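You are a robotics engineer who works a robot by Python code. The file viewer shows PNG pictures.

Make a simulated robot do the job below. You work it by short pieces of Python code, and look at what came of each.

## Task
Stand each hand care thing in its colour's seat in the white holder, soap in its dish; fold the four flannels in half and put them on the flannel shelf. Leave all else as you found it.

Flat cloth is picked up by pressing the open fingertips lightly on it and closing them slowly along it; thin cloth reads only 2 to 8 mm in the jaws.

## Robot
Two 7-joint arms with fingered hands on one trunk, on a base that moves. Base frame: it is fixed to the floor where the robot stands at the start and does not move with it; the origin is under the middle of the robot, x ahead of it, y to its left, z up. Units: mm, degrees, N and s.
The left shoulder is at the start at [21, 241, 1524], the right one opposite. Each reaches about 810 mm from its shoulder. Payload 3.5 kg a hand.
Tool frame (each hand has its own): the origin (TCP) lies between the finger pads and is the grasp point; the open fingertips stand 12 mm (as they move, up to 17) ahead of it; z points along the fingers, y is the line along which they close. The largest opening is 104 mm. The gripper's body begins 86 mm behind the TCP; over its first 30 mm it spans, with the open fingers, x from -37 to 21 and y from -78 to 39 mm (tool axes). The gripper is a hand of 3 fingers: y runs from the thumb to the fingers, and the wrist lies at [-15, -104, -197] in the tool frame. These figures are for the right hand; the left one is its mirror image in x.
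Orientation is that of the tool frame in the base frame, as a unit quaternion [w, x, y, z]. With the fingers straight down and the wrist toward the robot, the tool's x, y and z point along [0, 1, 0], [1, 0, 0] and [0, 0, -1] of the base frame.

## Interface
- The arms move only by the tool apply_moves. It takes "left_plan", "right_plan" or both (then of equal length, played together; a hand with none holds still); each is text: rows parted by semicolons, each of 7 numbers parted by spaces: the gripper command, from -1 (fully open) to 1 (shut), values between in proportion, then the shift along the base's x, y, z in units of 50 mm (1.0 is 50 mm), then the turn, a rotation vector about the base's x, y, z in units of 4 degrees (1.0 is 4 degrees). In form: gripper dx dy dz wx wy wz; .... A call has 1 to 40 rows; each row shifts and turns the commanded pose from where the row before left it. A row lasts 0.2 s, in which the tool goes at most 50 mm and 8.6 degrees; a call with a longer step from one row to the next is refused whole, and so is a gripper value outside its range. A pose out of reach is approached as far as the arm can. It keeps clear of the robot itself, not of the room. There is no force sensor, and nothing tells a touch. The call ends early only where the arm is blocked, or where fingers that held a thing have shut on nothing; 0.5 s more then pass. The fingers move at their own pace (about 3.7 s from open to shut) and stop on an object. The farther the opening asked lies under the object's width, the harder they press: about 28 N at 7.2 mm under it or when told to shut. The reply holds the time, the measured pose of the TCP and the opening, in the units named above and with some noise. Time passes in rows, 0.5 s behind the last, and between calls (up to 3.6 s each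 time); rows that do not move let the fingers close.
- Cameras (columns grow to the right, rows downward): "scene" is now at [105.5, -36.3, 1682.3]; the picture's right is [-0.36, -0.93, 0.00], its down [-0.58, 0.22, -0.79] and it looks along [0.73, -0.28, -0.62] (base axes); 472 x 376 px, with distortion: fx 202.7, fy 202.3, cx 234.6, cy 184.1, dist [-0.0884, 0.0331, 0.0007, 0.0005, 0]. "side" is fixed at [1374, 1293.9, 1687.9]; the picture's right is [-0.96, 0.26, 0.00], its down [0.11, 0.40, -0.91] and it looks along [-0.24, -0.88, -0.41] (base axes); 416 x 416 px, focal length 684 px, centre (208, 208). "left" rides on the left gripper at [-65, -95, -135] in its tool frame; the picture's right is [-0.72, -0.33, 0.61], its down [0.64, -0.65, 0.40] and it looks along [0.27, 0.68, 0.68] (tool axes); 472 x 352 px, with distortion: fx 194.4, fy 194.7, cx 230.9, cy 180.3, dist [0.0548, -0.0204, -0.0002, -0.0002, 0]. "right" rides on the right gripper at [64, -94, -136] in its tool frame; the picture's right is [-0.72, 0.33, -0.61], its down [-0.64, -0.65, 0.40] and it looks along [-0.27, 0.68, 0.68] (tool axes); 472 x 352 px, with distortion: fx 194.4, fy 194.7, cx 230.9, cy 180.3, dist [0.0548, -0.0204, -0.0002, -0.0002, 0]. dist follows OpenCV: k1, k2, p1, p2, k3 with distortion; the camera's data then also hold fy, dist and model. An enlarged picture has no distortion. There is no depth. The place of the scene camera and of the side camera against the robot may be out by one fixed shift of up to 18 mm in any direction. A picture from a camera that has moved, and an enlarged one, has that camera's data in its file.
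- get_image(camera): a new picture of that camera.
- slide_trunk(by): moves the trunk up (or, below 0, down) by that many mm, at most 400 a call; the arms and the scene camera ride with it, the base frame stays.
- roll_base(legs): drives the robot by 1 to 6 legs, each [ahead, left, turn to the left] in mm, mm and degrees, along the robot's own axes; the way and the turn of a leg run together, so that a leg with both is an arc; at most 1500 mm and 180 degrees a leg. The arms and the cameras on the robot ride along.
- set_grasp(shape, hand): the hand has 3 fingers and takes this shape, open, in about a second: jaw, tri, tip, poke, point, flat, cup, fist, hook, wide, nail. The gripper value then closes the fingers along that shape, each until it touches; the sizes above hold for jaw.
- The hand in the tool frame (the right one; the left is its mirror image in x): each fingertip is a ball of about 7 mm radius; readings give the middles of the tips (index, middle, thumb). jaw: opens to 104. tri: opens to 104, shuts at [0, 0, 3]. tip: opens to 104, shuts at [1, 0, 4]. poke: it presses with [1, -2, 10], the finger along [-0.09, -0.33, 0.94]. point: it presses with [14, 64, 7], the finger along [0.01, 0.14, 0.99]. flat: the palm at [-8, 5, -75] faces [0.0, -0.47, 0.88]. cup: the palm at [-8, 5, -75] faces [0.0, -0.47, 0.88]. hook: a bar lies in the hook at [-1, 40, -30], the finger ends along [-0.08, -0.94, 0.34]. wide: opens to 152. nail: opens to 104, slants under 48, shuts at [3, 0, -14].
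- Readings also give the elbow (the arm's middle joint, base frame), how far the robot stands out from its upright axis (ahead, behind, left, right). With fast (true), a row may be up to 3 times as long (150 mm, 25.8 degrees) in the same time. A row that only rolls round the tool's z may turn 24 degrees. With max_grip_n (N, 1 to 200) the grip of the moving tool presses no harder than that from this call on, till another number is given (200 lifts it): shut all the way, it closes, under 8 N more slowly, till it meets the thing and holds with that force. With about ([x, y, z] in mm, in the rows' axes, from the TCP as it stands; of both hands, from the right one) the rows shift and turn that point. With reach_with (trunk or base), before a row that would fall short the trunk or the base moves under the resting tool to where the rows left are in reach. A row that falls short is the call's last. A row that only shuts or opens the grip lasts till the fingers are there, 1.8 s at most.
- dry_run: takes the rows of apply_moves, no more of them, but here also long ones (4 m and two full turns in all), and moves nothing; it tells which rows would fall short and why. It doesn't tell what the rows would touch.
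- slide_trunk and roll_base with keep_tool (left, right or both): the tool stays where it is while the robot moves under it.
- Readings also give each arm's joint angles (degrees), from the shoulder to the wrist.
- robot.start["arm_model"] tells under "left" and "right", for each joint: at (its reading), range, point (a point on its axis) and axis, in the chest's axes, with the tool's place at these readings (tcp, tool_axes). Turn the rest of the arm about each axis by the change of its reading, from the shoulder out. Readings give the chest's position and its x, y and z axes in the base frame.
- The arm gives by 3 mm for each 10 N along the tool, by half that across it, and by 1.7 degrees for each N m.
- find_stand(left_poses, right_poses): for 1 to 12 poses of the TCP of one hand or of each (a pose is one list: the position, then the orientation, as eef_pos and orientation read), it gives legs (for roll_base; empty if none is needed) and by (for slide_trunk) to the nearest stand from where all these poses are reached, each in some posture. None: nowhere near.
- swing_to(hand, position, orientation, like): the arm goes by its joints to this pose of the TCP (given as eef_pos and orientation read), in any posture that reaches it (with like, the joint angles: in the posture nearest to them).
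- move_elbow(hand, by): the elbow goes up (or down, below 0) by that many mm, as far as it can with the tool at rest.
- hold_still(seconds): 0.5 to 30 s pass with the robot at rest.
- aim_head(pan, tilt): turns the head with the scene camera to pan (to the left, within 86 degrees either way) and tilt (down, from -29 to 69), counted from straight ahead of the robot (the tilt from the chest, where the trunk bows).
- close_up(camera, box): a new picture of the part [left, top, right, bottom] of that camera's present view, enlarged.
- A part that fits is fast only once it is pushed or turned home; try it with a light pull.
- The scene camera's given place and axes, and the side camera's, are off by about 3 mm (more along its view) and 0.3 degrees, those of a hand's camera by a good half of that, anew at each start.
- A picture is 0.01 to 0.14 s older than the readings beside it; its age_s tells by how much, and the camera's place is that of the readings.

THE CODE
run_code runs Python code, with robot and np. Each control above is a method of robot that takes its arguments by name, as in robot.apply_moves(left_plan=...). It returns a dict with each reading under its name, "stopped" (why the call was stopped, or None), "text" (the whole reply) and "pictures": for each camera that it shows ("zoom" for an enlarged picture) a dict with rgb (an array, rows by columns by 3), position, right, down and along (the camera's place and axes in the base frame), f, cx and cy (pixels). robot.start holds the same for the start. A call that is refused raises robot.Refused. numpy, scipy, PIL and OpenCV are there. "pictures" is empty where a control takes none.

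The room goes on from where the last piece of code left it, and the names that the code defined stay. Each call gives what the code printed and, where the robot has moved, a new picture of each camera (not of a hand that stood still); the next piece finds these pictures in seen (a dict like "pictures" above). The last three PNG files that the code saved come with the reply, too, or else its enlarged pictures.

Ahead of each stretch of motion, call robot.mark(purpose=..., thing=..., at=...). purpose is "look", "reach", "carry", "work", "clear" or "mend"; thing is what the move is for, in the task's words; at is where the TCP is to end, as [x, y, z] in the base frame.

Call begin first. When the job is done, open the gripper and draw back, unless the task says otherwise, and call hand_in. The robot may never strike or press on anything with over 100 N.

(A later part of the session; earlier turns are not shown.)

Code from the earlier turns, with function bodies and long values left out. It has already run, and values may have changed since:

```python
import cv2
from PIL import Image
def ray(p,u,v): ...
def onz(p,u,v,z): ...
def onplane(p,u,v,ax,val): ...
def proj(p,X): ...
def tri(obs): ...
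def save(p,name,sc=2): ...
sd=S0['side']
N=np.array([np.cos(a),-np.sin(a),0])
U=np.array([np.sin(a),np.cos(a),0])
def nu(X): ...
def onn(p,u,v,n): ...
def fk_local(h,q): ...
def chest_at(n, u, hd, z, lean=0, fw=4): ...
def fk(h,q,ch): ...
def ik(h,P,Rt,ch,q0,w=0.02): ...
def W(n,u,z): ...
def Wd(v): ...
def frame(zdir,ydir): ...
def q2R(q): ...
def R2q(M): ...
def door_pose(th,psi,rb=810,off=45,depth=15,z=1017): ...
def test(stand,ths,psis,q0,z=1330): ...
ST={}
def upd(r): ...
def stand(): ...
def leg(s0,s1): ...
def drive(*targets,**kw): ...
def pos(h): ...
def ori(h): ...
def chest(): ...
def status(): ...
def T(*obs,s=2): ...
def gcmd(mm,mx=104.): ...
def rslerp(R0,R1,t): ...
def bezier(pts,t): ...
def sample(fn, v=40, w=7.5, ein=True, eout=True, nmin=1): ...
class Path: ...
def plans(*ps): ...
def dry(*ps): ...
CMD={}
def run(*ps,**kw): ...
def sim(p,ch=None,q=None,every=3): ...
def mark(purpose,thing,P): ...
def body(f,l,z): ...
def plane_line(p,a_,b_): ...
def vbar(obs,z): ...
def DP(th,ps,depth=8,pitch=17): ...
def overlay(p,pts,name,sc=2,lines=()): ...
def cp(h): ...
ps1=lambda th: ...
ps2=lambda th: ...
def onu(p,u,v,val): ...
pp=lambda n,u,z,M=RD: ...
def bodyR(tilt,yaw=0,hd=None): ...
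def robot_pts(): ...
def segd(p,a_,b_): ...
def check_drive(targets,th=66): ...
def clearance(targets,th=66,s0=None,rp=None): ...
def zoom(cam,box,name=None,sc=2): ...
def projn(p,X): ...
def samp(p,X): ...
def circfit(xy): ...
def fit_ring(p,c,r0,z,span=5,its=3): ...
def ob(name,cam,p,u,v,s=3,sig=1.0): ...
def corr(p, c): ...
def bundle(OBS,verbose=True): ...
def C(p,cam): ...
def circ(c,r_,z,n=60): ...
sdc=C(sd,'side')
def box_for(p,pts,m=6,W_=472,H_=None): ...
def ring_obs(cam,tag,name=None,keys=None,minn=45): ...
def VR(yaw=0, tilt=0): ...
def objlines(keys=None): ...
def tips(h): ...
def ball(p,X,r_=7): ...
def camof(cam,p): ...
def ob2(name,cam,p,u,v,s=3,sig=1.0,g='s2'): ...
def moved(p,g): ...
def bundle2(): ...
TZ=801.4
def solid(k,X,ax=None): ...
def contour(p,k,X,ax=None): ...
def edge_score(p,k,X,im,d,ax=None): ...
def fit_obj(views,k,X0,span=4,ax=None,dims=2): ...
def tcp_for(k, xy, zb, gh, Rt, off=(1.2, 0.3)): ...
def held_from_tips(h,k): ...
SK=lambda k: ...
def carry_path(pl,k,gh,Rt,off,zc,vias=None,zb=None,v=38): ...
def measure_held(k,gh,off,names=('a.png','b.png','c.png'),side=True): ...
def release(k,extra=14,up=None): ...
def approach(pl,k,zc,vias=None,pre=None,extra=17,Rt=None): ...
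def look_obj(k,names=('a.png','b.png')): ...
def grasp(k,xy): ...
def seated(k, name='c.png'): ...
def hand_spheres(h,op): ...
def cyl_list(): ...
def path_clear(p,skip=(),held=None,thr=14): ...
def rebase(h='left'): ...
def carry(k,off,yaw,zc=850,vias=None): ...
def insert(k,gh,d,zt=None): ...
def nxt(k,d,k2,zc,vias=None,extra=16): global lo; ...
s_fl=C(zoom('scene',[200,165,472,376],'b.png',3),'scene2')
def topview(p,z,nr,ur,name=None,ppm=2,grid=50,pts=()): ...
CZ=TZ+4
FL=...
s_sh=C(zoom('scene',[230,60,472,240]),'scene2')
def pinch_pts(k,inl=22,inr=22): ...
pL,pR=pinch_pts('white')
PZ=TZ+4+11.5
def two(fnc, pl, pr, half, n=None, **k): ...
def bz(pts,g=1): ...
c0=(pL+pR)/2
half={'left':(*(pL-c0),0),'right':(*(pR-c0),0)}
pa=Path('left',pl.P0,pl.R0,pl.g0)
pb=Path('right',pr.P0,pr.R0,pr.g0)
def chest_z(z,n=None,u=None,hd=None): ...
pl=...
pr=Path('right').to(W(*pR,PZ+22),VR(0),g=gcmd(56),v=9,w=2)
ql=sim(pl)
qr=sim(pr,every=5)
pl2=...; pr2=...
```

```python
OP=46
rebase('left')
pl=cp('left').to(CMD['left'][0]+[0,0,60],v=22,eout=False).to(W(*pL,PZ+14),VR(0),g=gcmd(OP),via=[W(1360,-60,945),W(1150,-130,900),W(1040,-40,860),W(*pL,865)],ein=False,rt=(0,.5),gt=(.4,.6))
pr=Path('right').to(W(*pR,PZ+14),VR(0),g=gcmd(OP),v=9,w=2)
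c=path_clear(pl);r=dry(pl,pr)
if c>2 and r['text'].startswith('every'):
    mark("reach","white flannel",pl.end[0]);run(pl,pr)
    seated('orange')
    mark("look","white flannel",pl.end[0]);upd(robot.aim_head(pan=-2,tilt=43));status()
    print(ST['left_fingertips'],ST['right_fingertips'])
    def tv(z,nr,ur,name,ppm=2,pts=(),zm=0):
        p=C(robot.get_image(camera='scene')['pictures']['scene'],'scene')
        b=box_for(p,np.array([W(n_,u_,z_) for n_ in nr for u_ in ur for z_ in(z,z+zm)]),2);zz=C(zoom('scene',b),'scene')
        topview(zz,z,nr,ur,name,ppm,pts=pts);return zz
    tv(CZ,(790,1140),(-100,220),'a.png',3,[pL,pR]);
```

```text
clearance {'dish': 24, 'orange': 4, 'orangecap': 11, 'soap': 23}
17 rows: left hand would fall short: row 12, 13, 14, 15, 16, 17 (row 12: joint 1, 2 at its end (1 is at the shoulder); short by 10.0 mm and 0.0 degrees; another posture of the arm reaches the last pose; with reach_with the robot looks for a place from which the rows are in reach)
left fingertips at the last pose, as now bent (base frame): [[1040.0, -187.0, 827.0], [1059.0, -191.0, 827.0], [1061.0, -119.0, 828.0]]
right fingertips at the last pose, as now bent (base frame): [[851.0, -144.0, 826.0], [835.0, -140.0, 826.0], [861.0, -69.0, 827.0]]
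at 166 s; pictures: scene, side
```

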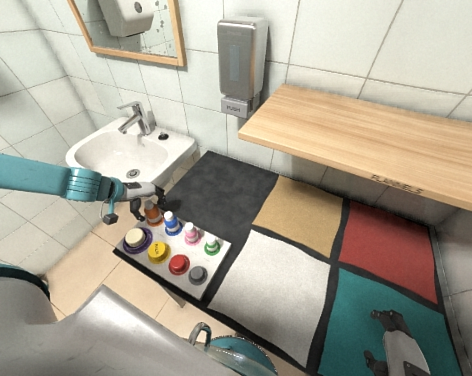

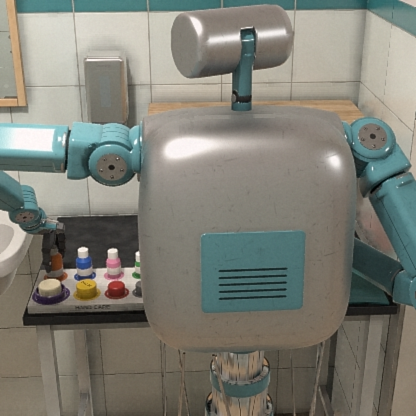

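```python
mark("clear","orange bottle",pos('left'))
upd(robot.move_elbow(hand='left',by=-220));status()
rebase('left')
pl=cp('left').to(CMD['left'][0]+[0,0,60],v=22,eout=False).to(W(*pL,PZ+14),VR(0),g=gcmd(OP),via=[W(1360,-60,945),W(1150,-130,900),W(1040,-40,860),W(*pL,865)],ein=False,rt=(0,.5),gt=(.4,.6))
pr=Path('right').to(W(*pR,PZ+14),VR(0),g=gcmd(OP),v=9,w=2)
c=path_clear(pl);r=dry(pl,pr);sim(pl)
def tv(z,nr,ur,name,ppm=2,pts=(),zm=0):
    p=C(robot.get_image(camera='scene')['pictures']['scene'],'scene')
    b=box_for(p,np.array([W(n_,u_,z_) for n_ in nr for u_ in ur for z_ in(z,z+zm)]),2);zz=C(zoom('scene',b),'scene')
    topview(zz,z,nr,ur,name,ppm,pts=pts);return zz
if c>2 and r['text'].startswith('every'):
    mark("reach","white flannel",pl.end[0]);run(pl,pr)
    seated('orange')
    mark("look","white flannel",pl.end[0]);upd(robot.aim_head(pan=-2,tilt=43));status()
    print(ST['left_fingertips'],ST['right_fingertips'])
    tv(CZ,(790,1140),(-100,220),'a.png',3,[pL,pR]);
```

```text
t 168.6 stand [942.2 384.8 -89.8] chest [ 943.9  354.  1244.4] lean 5.6 out [410.0, 240.0, 600.0, 420.0] trunk [-338.0, 416.0]
left [1370.7   48.5  864.8] z [  -0.    0. -100.] y [-21. -98.   0.] open 56.2 q [118.0, 103.7, -146.8, 119.3, 51.4, -27.3, 22.6] elbow [1480.6  379.8 1199. ]
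right [744.1  90.3 870.2] z [ -0. -43. -90.] y [  0. -90.  43.] open 57.7 q [-39.2, 24.2, -19.1, 141.1, -40.5, -41.6, 50.5] elbow [ 587.4  508.9 1025. ]
clearance {'dish': 24, 'orange': 4, 'orangecap': 10, 'soap': 22}
17 rows: every row is in reach
left fingertips at the last pose, as now bent (base frame): [[1040.0, -188.0, 827.0], [1057.0, -192.0, 827.0], [1061.0, -120.0, 828.0]]
right fingertips at the last pose, as now bent (base frame): [[851.0, -145.0, 826.0], [835.0, -142.0, 826.0], [861.0, -70.0, 827.0]]
0 [1370.7   48.5  874.1] [ 116.  105. -143.  121.   53.  -29.   21.] e 0 0 elb [1480.  385. 1200.] wr [1407.  148. 1071.]
3 [1370.7   48.5  924.8] [ 115.  110. -130.  126.   63.  -40.   13.] e 0 0 elb [1475.  408. 1198.] wr [1407.  148. 1122.]
6 [1305.8  -34.9  924.8] [ 112.   82. -134.  122.   44.  -39.   55.] e 0 0 elb [1481.  273. 1241.] wr [1334.   67. 1122.]
9 [1201.9  -61.   904.2] [  99.   60. -125.  123.   30.  -53.   87.] e 0 0 elb [1435.  165. 1237.] wr [1222.   43. 1101.]
12 [1102.8  -27.5  876. ] [  89.   41. -121.  126.   24.  -71.  106.] e 0 0 elb [1367.   97. 1200.] wr [1118.   77. 1073.]
15 [1062.8   57.3  843.2] [  78.   32. -123.  132.   14.  -88.  118.] e 0 0 elb [1326.   86. 1146.] wr [1078.  162. 1040.]
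16 [1063.6   64.3  830.9] [  76.   32. -125.  131.   12.  -88.  119.] e 0 0 elb [1324.   88. 1136.] wr [1079.  169. 1028.]
left 17 rows; at [1063.3   63.7  831.2] err [-0.2 -0.6  0.3] rot err 0.1 open 46.5
right 17 rows; at [856.5  68.5 830.5] err [ 0.4 -0.8 -0.4] rot err 0.4 open 46.0
t 173.8 stand [942.2 384.8 -89.8] chest [ 943.8  353.6 1243.5] lean 5.7 out [390.0, 240.0, 460.0, 360.0] trunk [-338.0, 416.0]
left [1063.9   64.   831.1] z [   0.    0. -100.] y [  -0. -100.    0.] open 46.5 q [72.1, 33.9, -120.3, 131.7, 10.2, -88.9, 114.7] elbow [1333.8   99.9 1122. ]
right [856.5  68.7 830.6] z [  -0.    0. -100.] y [  -0. -100.   -0.] open 46.0 q [-5.4, 11.7, -40.6, 129.5, -22.6, -85.3, 39.0] elbow [660.7 367.9 944. ]
[[-5.5, 30.0, 4.4], [11.0, 30.5, 4.7], [0.2, -31.7, 3.0]] [[6.3, 29.8, 4.0], [-11.2, 29.7, 3.2], [-0.3, -30.2, 2.4]]
at 174 s; pictures: scene, right, left, side, c.png, a.png
```

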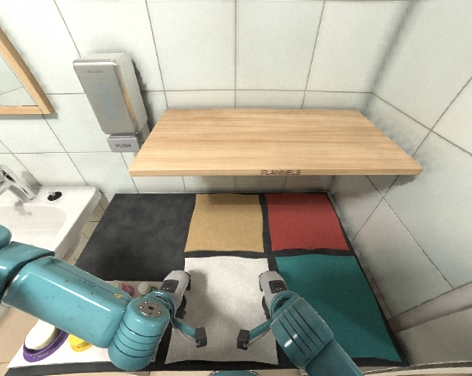

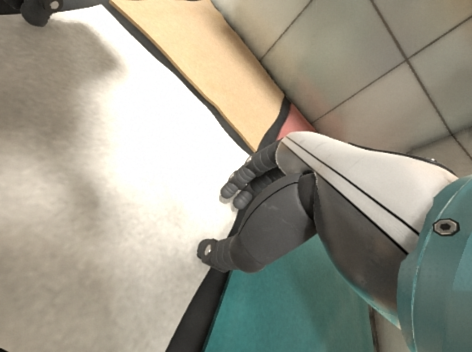

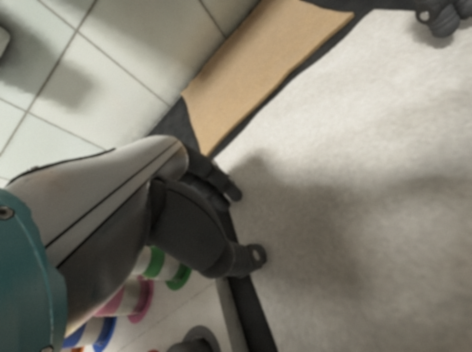

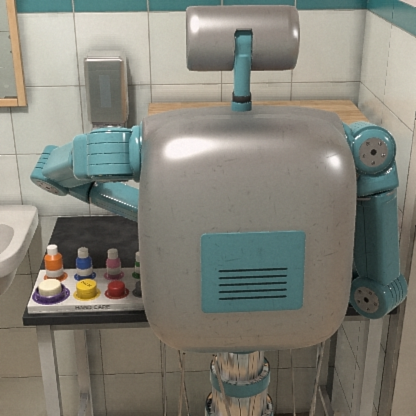

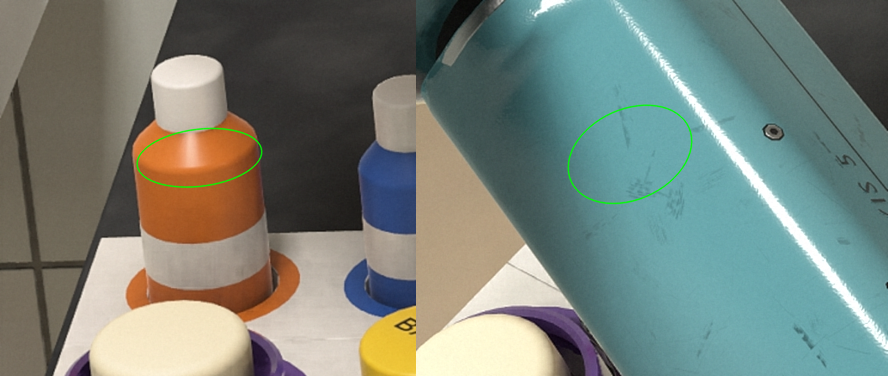

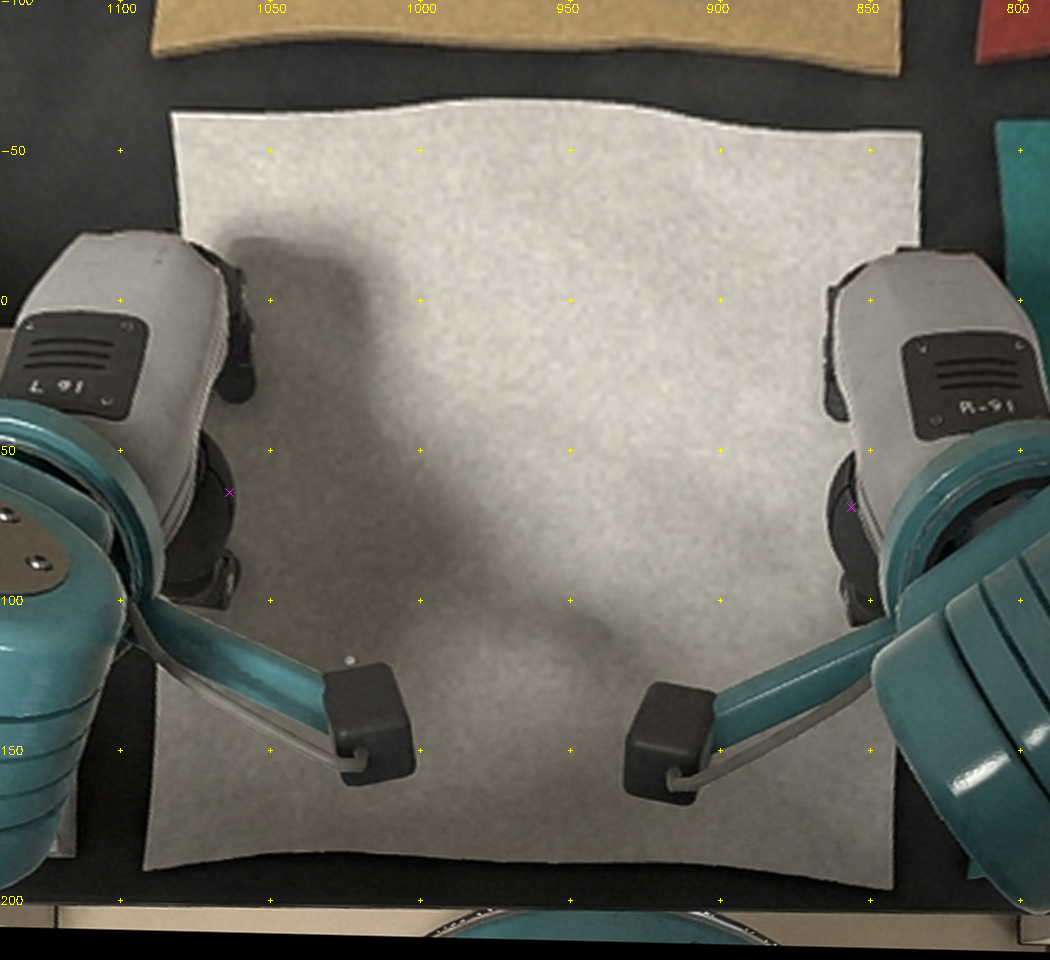

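```python
mark("reach","white flannel",W(*pL,815))
upd(robot.move_elbow(hand='left',by=-135));status()
def both_to(PL,PR,g=None,v=8,**k):
    a_=cp('left').to(PL,g=g,v=v,**k);b_=cp('right').to(PR,g=g,v=v,**k);return a_,b_
rebase('left');rebase('right')
run(*both_to(W(*pL,815.5),W(*pR,815.5),v=6))
print(ST['left_fingertips'],ST['right_fingertips'])
zoom('right',[170,150,310,290],'a.png');zoom('left',[170,150,310,290],'b.png');
```

```text
t 175.8 stand [942.2 384.8 -89.8] chest [ 943.9  353.4 1243.9] lean 5.7 out [390.0, 240.0, 460.0, 360.0] trunk [-338.0, 416.0]
left [1063.7   63.7  831. ] z [  -0.    0. -100.] y [  -0. -100.   -0.] open 46.5 q [19.2, 35.6, -64.0, 131.6, -7.1, -90.1, 68.6] elbow [1339.4  263.5  992. ]
right [856.5  68.7 830.3] z [  -0.    1. -100.] y [  -0. -100.   -1.] open 46.0 q [-5.5, 11.8, -40.6, 129.4, -22.6, -85.2, 39.1] elbow [659.5 368.7 944. ]
left 4 rows; at [1063.6   64.1  815.8] err [-0.  -0.2  0.3] rot err 0.1 open 46.5
right 4 rows; at [856.7  69.4 815.8] err [0.6 0.1 0.3] rot err 0.3 open 46.0
[[-5.5, 30.0, 4.4], [11.0, 30.5, 4.7], [0.2, -31.7, 3.0]] [[6.3, 29.8, 4.0], [-11.2, 29.7, 3.2], [-0.3, -30.2, 2.4]]
at 177 s; pictures: scene, right, left, side, a.png, b.png
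```

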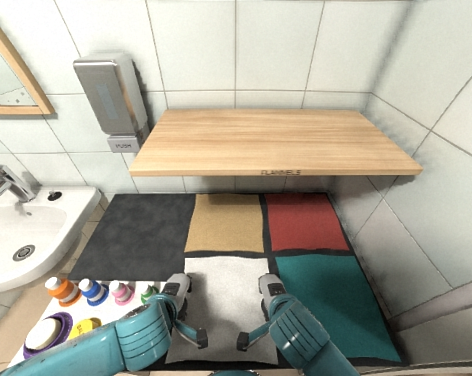

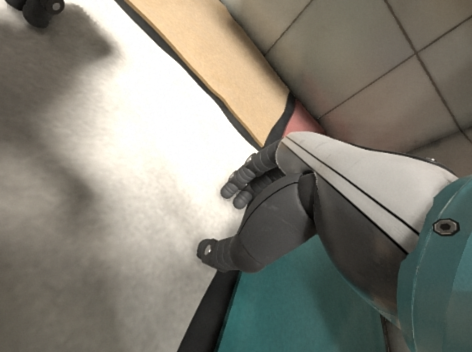

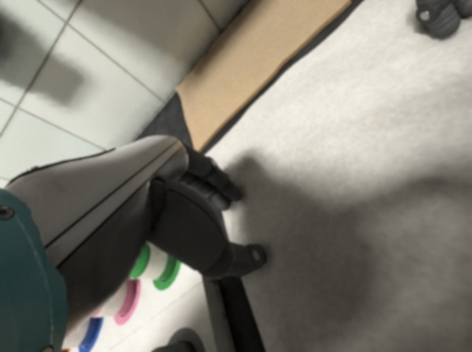

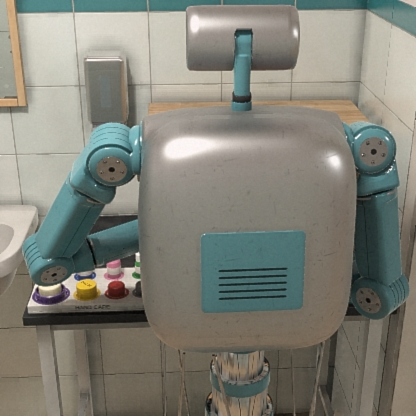

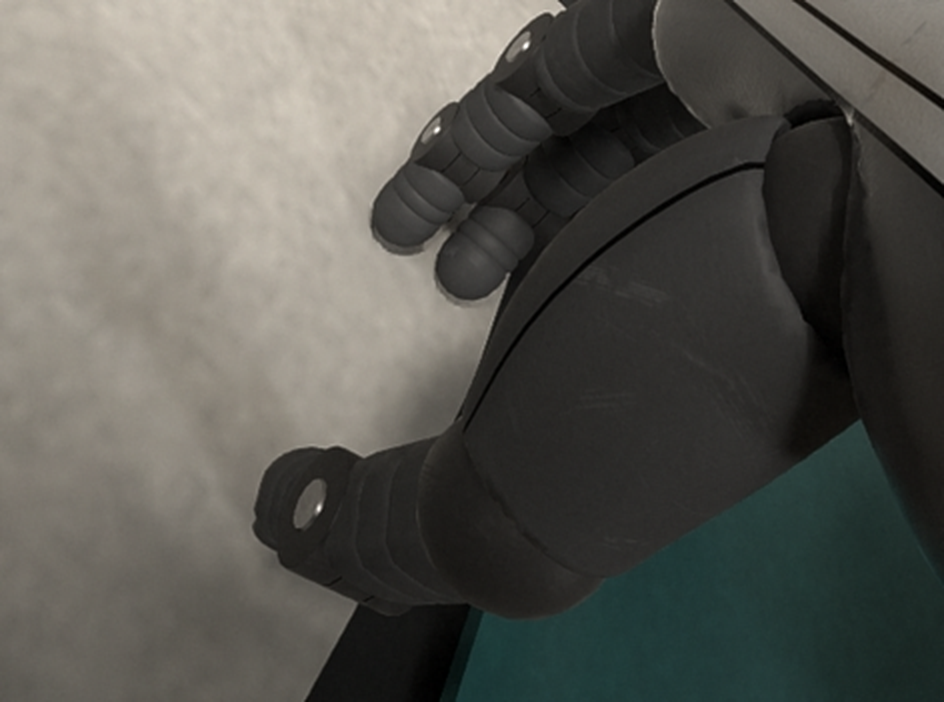

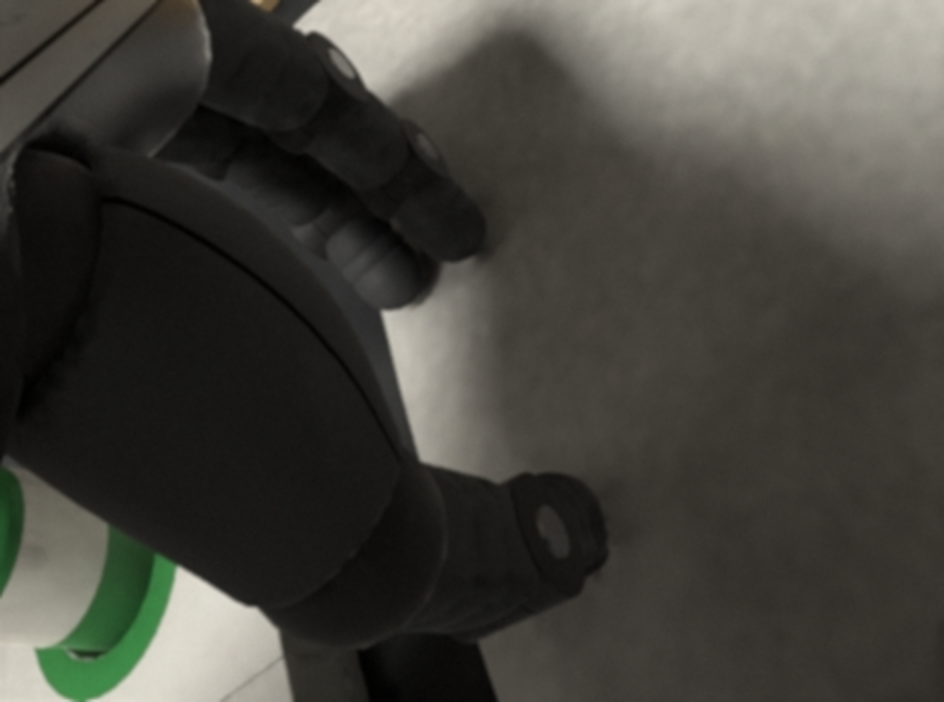

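```python
run(*both_to(W(*pL,812.5),W(*pR,812.5),v=6))
print(ST['left_fingertips'],ST['right_fingertips'])
zoom('right',[170,150,310,290],'a.png');zoom('left',[170,150,310,290],'b.png');
```

```text
left 1 rows; at [1063.5   63.9  814.3] err [-0.1 -0.4  1.8] rot err 0.2 open 46.5
right 1 rows; at [856.6  69.  814.8] err [ 0.4 -0.2  2.3] rot err 0.2 open 45.8
[[-5.5, 30.0, 4.4], [11.2, 30.2, 4.0], [0.2, -31.7, 3.0]] [[6.3, 29.8, 4.0], [-11.2, 29.7, 3.2], [0.4, -30.8, 3.4]]
at 178 s; pictures: scene, side, a.png, b.png
```

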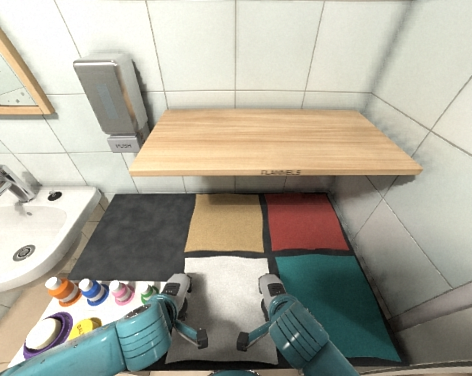

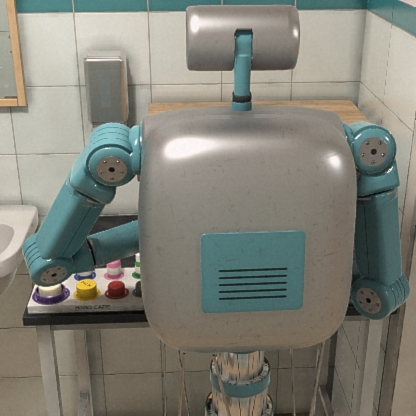

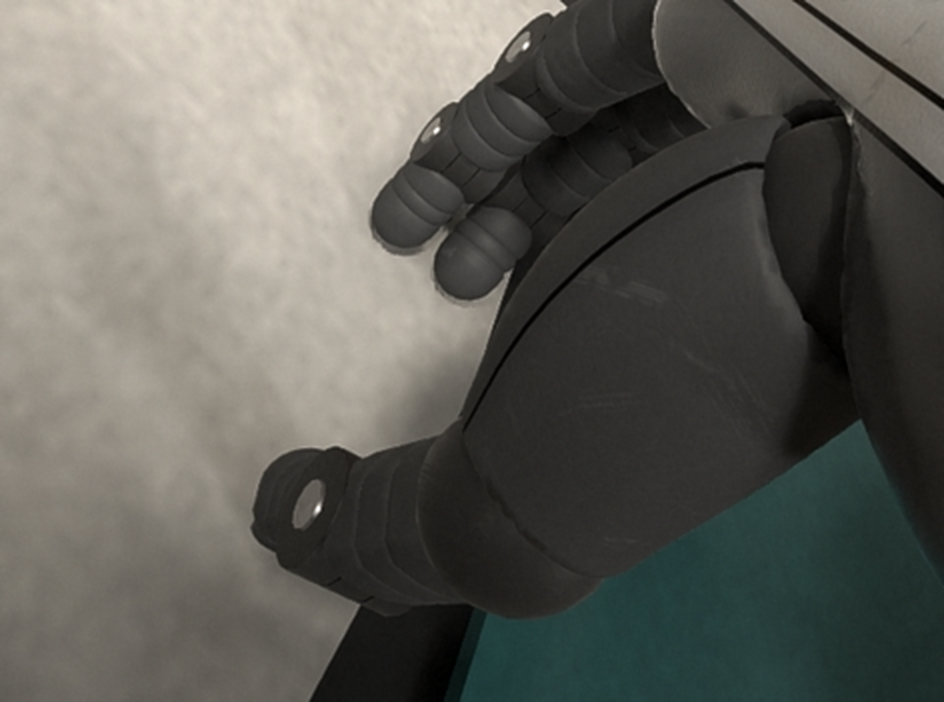

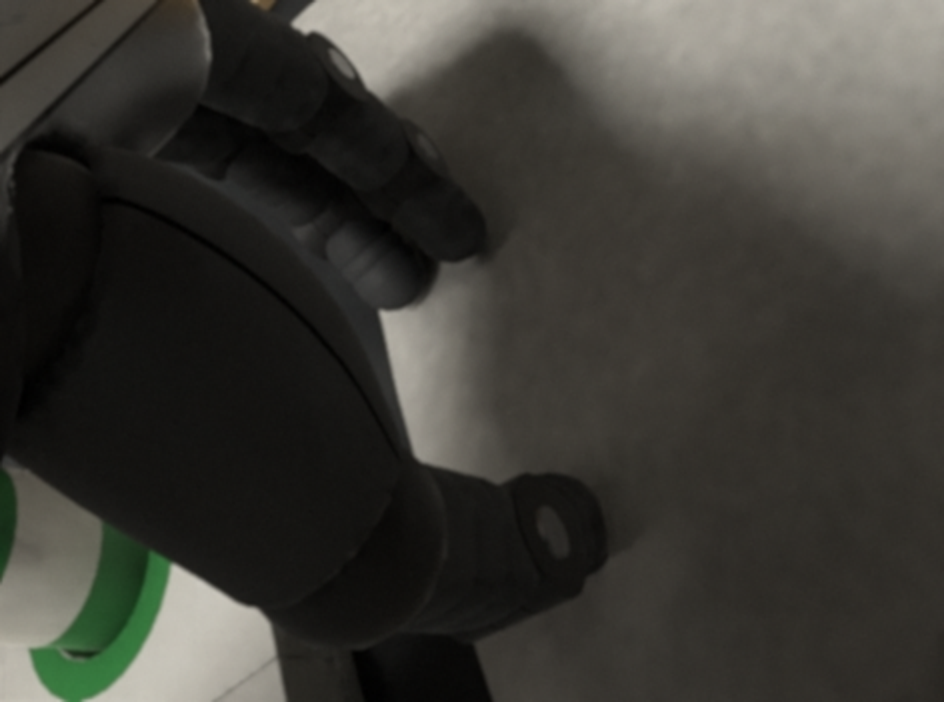

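```python
def pinch(steps=(40,34,28,22,16,10,0,0)):
    a_,b_=cp('left'),cp('right')
    for o in steps:
        a_.wait(1,g=gcmd(o));b_.wait(1,g=gcmd(o))
    run(a_,b_,max_grip_n=200);print(ST['left_fingertips'],ST['right_fingertips'])
mark("work","white flannel",pos('left'))
pinch()
zoom('right',[150,120,350,320],'a.png');zoom('left',[150,120,350,320],'b.png')
tv(CZ,(790,1140),(-100,220),'c.png',3,[pL,pR]);
```

```text
left 8 rows; at [1062.2   63.8  814.8] err [-1.4 -0.5  2.3] rot err 0.4 open 8.3
right 8 rows; at [858.7  68.6 816.7] err [ 2.6 -0.7  4.2] rot err 0.4 open 6.0
[[-1.8, 9.8, 3.4], [10.6, 8.4, 1.6], [-0.4, -4.9, 0.6]] [[2.3, 8.3, 3.1], [-11.6, 7.3, 1.8], [0.1, 1.0, -2.6]]
at 180 s; pictures: scene, right, left, side, a.png, b.png, c.png
```

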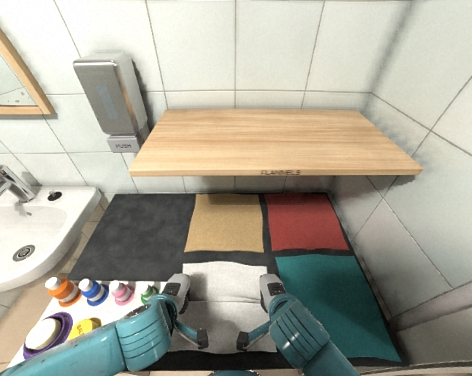

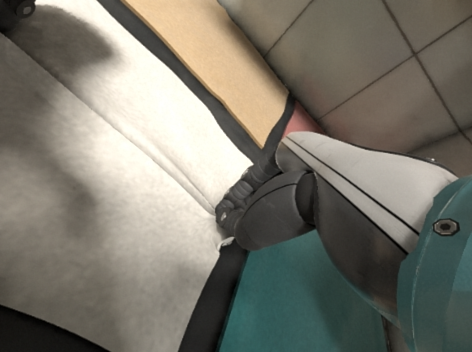

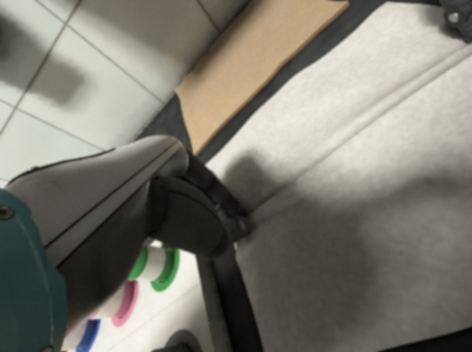

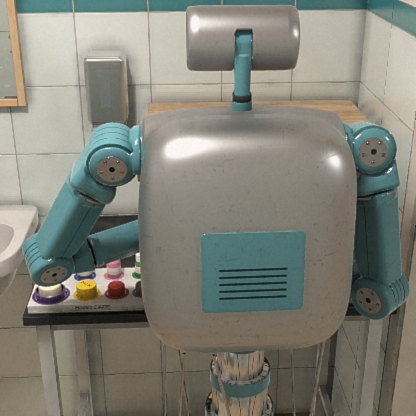

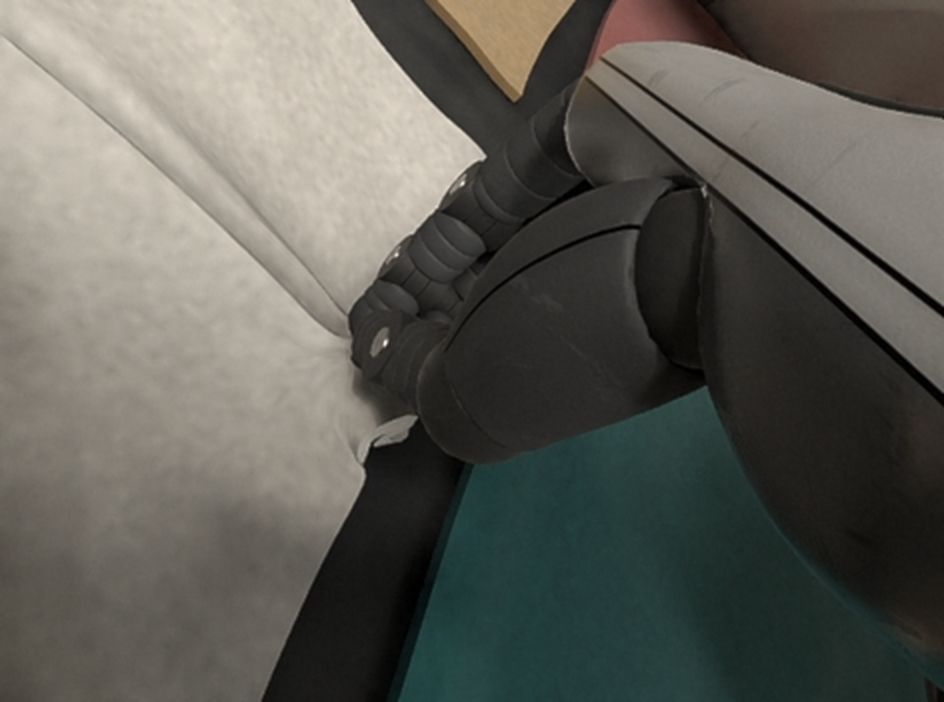

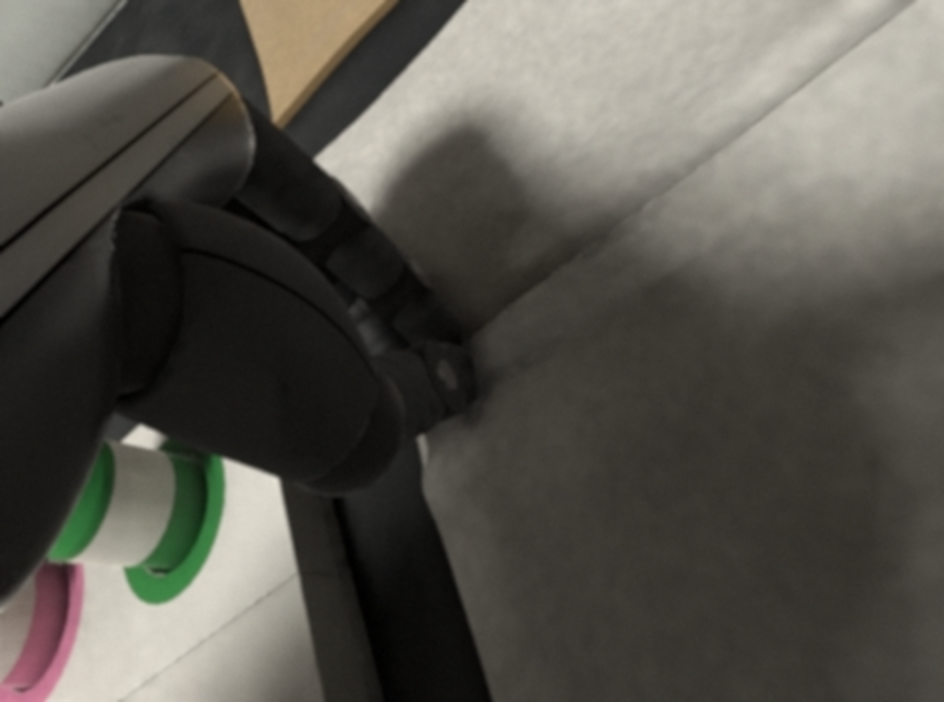

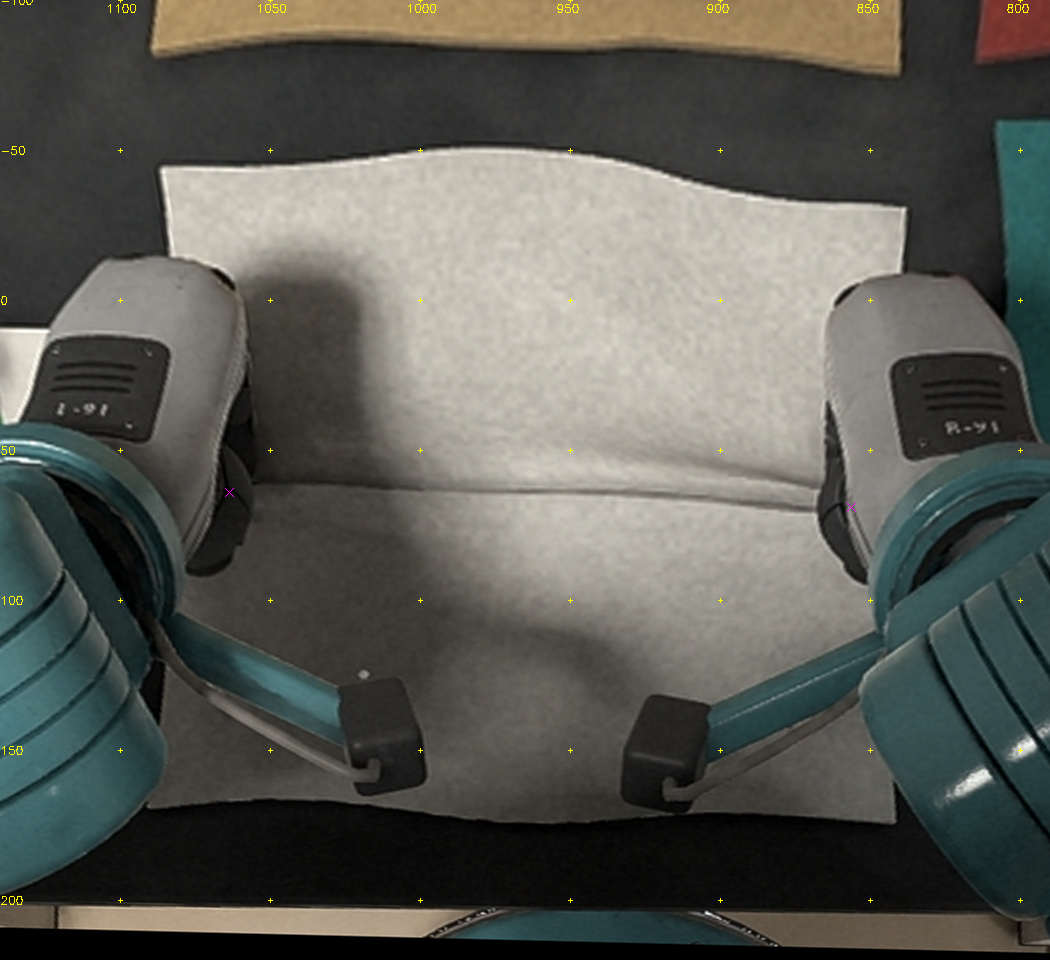

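```python
def lift2(dz,du=0,dn=0,v=16,via=None):
    a_,b_=cp('left'),cp('right')
    for p in(a_,b_): p.to(p.P0+W(dn,du,dz),v=v,via=[] if via is None else [p.P0+W(*via)])
    return a_,b_
a_,b_=lift2(62,-6);dry(a_,b_)
mark("work","white flannel",a_.end[0]);run(a_,b_);print(ST['left_fingertips'],ST['right_fingertips'])
tv(CZ,(790,1140),(-100,220),'c.png',3);
```

```text
6 rows: every row is in reach
left fingertips at the last pose, as now bent (base frame): [[1050.0, -169.0, 872.0], [1061.0, -171.0, 873.0], [1054.0, -155.0, 875.0]]
right fingertips at the last pose, as now bent (base frame): [[853.0, -121.0, 872.0], [840.0, -115.0, 874.0], [851.0, -114.0, 877.0]]
STOPPED: stopped in row 6 (left hand): the held thing left the tool; the commanded pose is now the measured one
left 6 rows; at [1063.8   59.   871.3] err [ 0.2  0.7 -3.2] rot err 0.0 open 0.0
right 6 rows; at [855.8  63.9 871.7] err [-0.3  0.6 -2.8] rot err 0.3 open 0.0
[[-5.6, 7.3, 5.3], [11.0, 2.4, 3.2], [-0.1, -0.6, 1.3]] [[6.5, 7.2, 3.0], [-11.1, 3.8, 4.3], [0.3, -3.2, 2.6]]
at 182 s; pictures: scene, right, left, side, c.png
```

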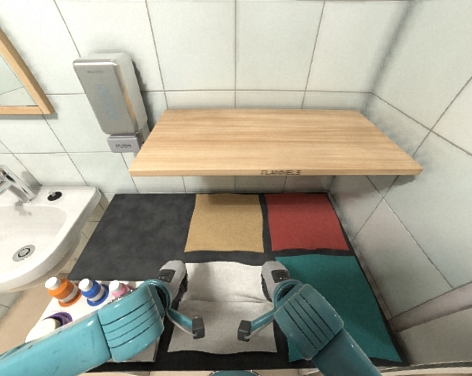

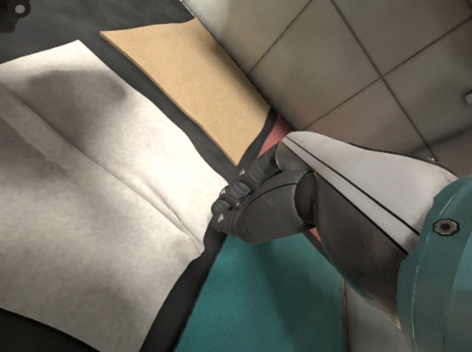

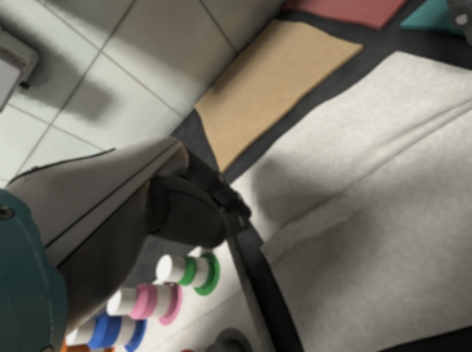

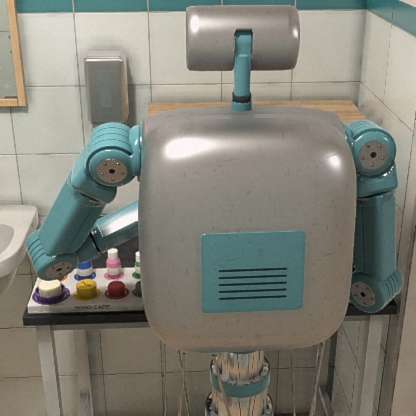

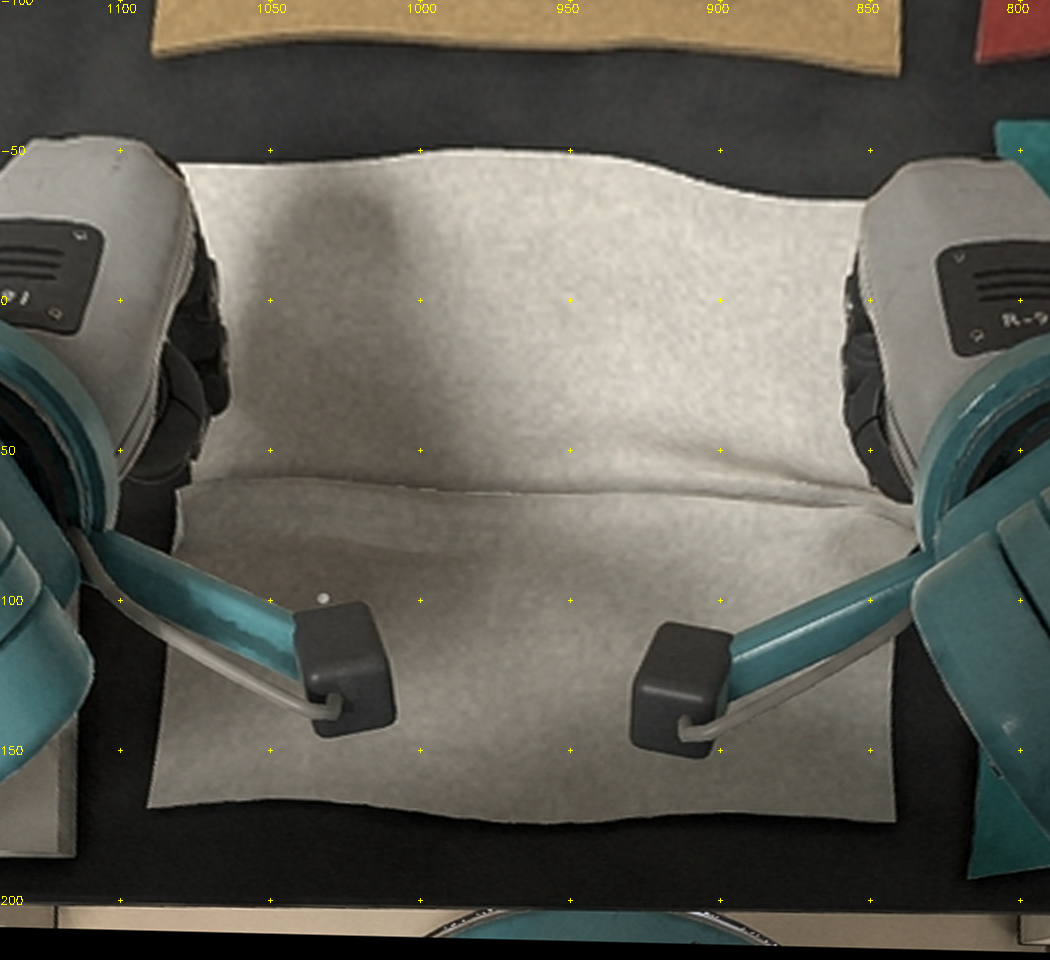

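```python
zoom('right',[110,150,270,290],'a.png');zoom('left',[210,160,370,300],'b.png');zoom('scene',[165,270,285,330],'c.png');
```

```text
at 182 s; pictures: a.png, b.png, c.png
```

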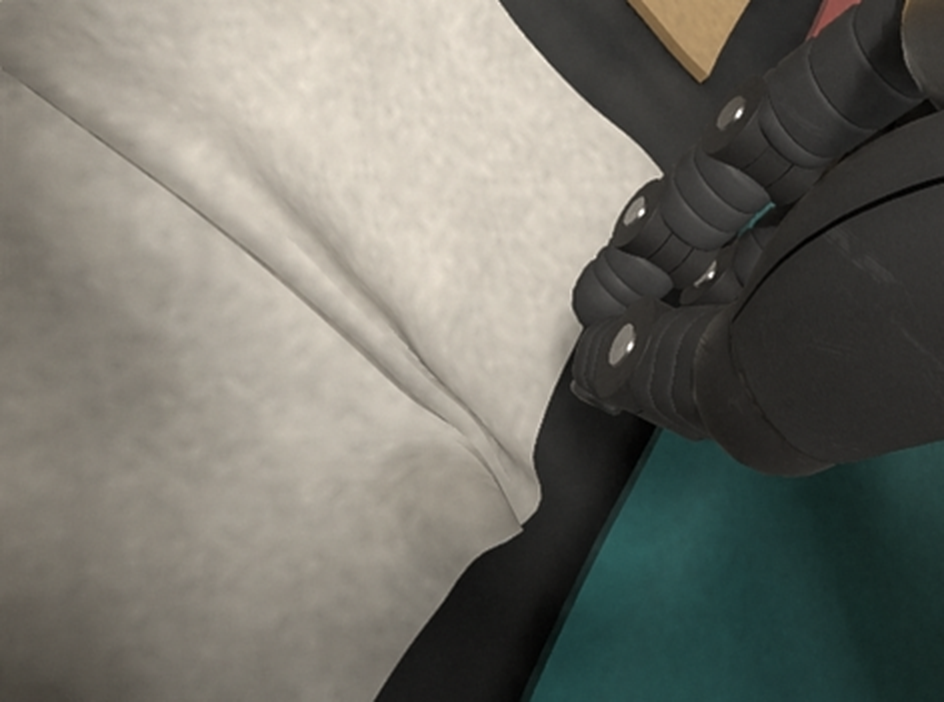

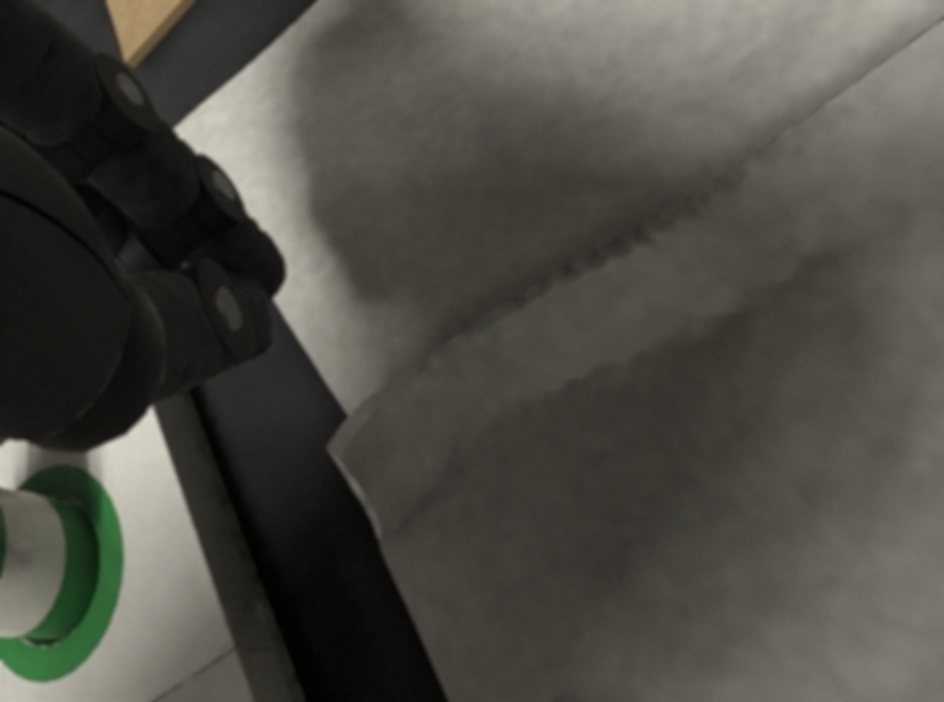

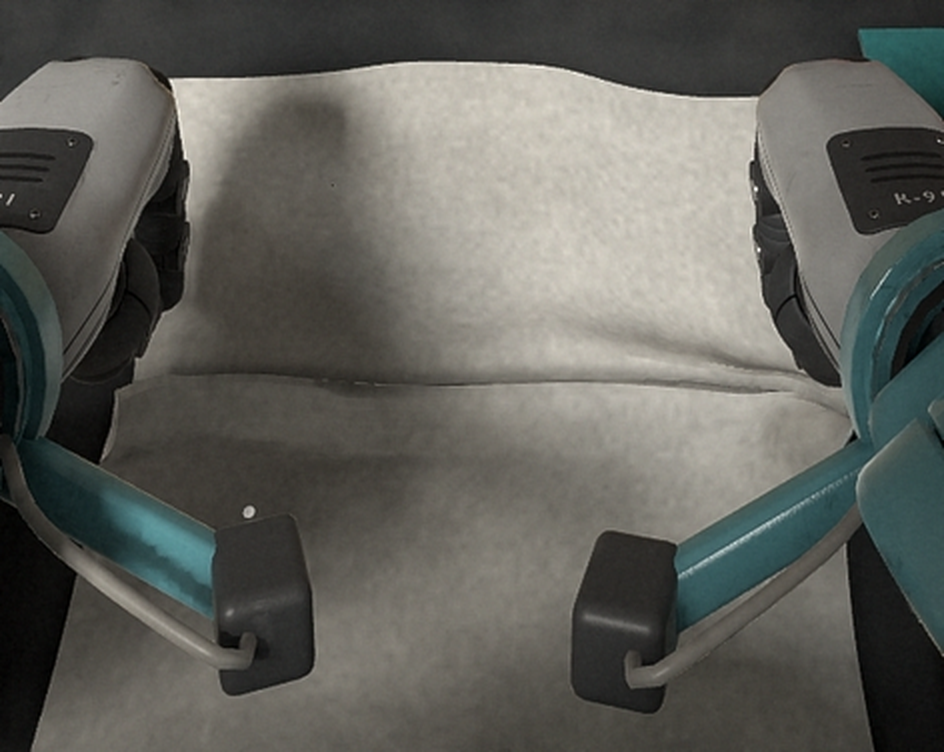

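```python
rebase('left');rebase('right')
pL=np.array([1061,62.5]);pR=np.array([859,69.5])
mark("mend","white flannel",W(*pL,813.5))
a_=cp('left').to(W(*pL,826),g=gcmd(54),v=9,eout=False).to(W(*pL,813.5),v=5,ein=False)
b_=cp('right').to(W(*pR,826),g=gcmd(54),v=9,eout=False).to(W(*pR,813.5),v=5,ein=False)
run(a_,b_);print(ST['left_fingertips'],ST['right_fingertips'])
pinch((60,66,72,78,84,90,96,100))
tv(CZ,(790,1140),(-100,220),'c.png',3,[pL,pR]);
```

```text
left 10 rows; at [1060.6   62.5  814.3] err [-0.4  0.   0.8] rot err 0.1 open 53.6
right 10 rows; at [858.9  69.5 815.2] err [-0.1  0.   1.7] rot err 0.2 open 53.3
[[-6.3, 33.3, 3.7], [11.2, 33.4, 4.8], [0.4, -34.9, 3.5]] [[5.3, 34.2, 4.0], [-11.4, 33.4, 4.4], [-0.1, -35.5, 4.0]]
left 8 rows; at [1060.8   62.8  814. ] err [-0.2  0.3  0.5] rot err 0.2 open 97.0
right 8 rows; at [859.1  69.2 814.7] err [ 0.1 -0.3  1.2] rot err 0.3 open 95.4
[[-6.3, 55.9, 4.2], [10.7, 56.8, 3.5], [-0.1, -57.0, 2.3]] [[5.6, 53.4, 3.8], [-11.1, 56.4, 4.6], [-0.2, -54.7, 2.6]]
at 188 s; pictures: scene, right, left, side, c.png
```

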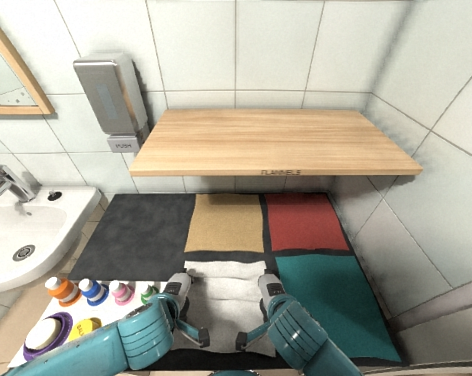

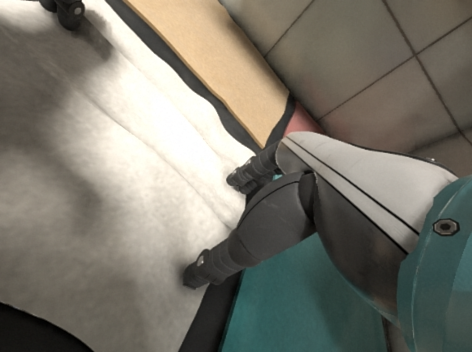

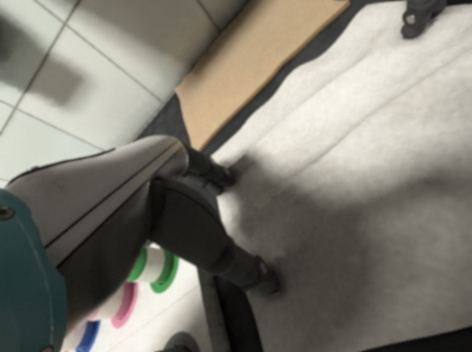

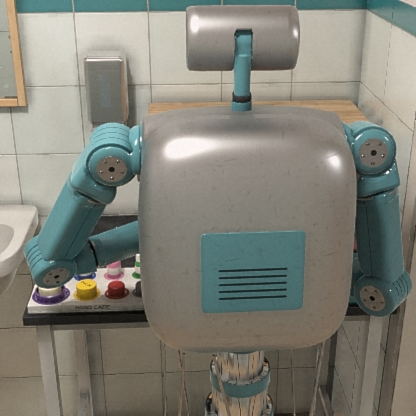

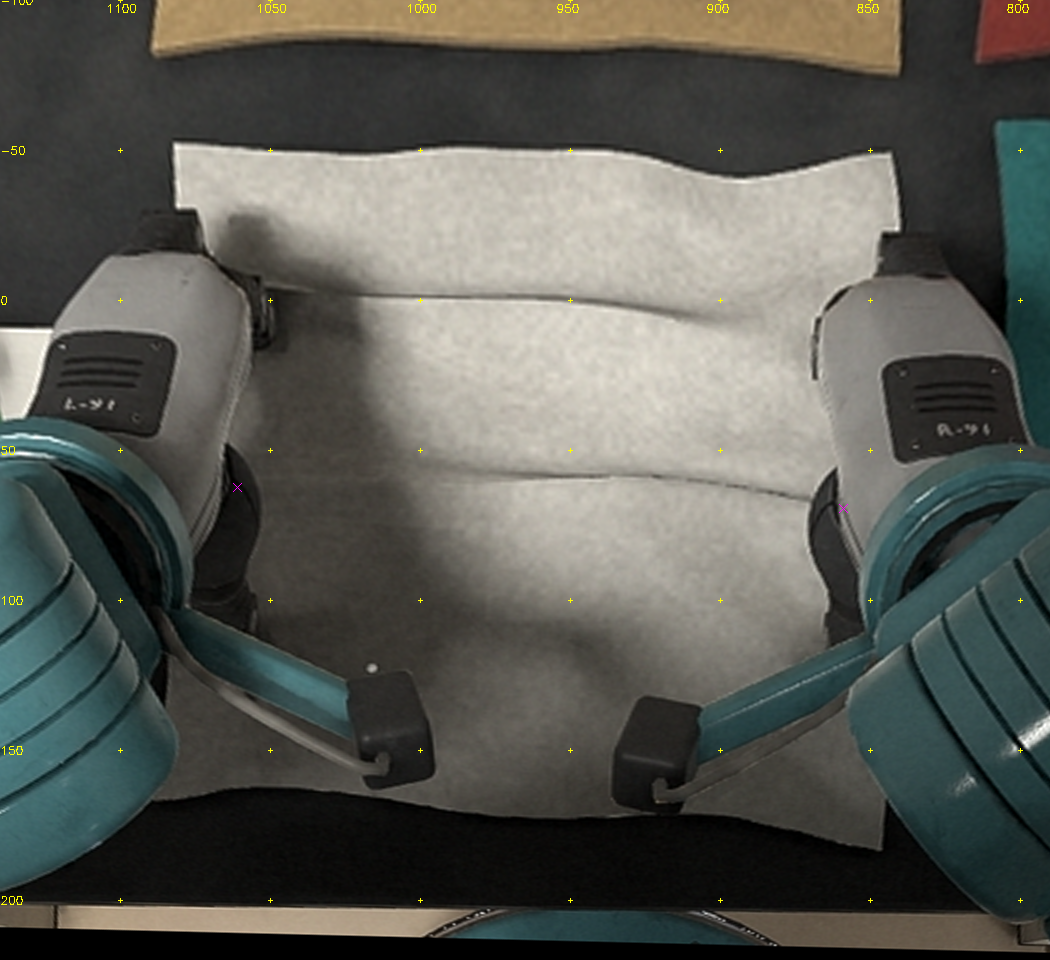

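```python
mark("work","white flannel",W(*pL,812.5))
a_=cp('left').to(W(pL[0],pL[1]-2,812.3),VR(0,1.3));b_=cp('right').to(W(pR[0],pR[1]-2,812.7),VR(0,1.3));run(a_,b_)
pinch((92,86,80,74,68,62,56,50,44,38,32))
zoom('right',[130,120,330,320],'a.png');zoom('left',[150,120,350,320],'b.png')
tv(CZ,(790,1140),(-100,220),'c.png',3,[pL,pR]);
```

```text
left 1 rows; at [1060.6   60.4  814.4] err [-0.4 -0.1  2.1] rot err 0.3 open 93.6
right 1 rows; at [859.   67.2 815.3] err [ 0.  -0.3  2.6] rot err 0.2 open 92.3
left 11 rows; at [1060.6   59.8  814.2] err [-0.4 -0.7  1.9] rot err 0.2 open 34.3
right 11 rows; at [859.1  67.3 815. ] err [ 0.1 -0.2  2.3] rot err 0.2 open 34.1
[[-5.9, 24.6, 3.5], [11.0, 24.3, 3.9], [0.5, -24.5, 3.5]] [[6.1, 23.8, 4.1], [-11.4, 23.3, 3.8], [-0.6, -24.5, 2.6]]
at 198 s; pictures: scene, right, left, side, a.png, b.png, c.png
```

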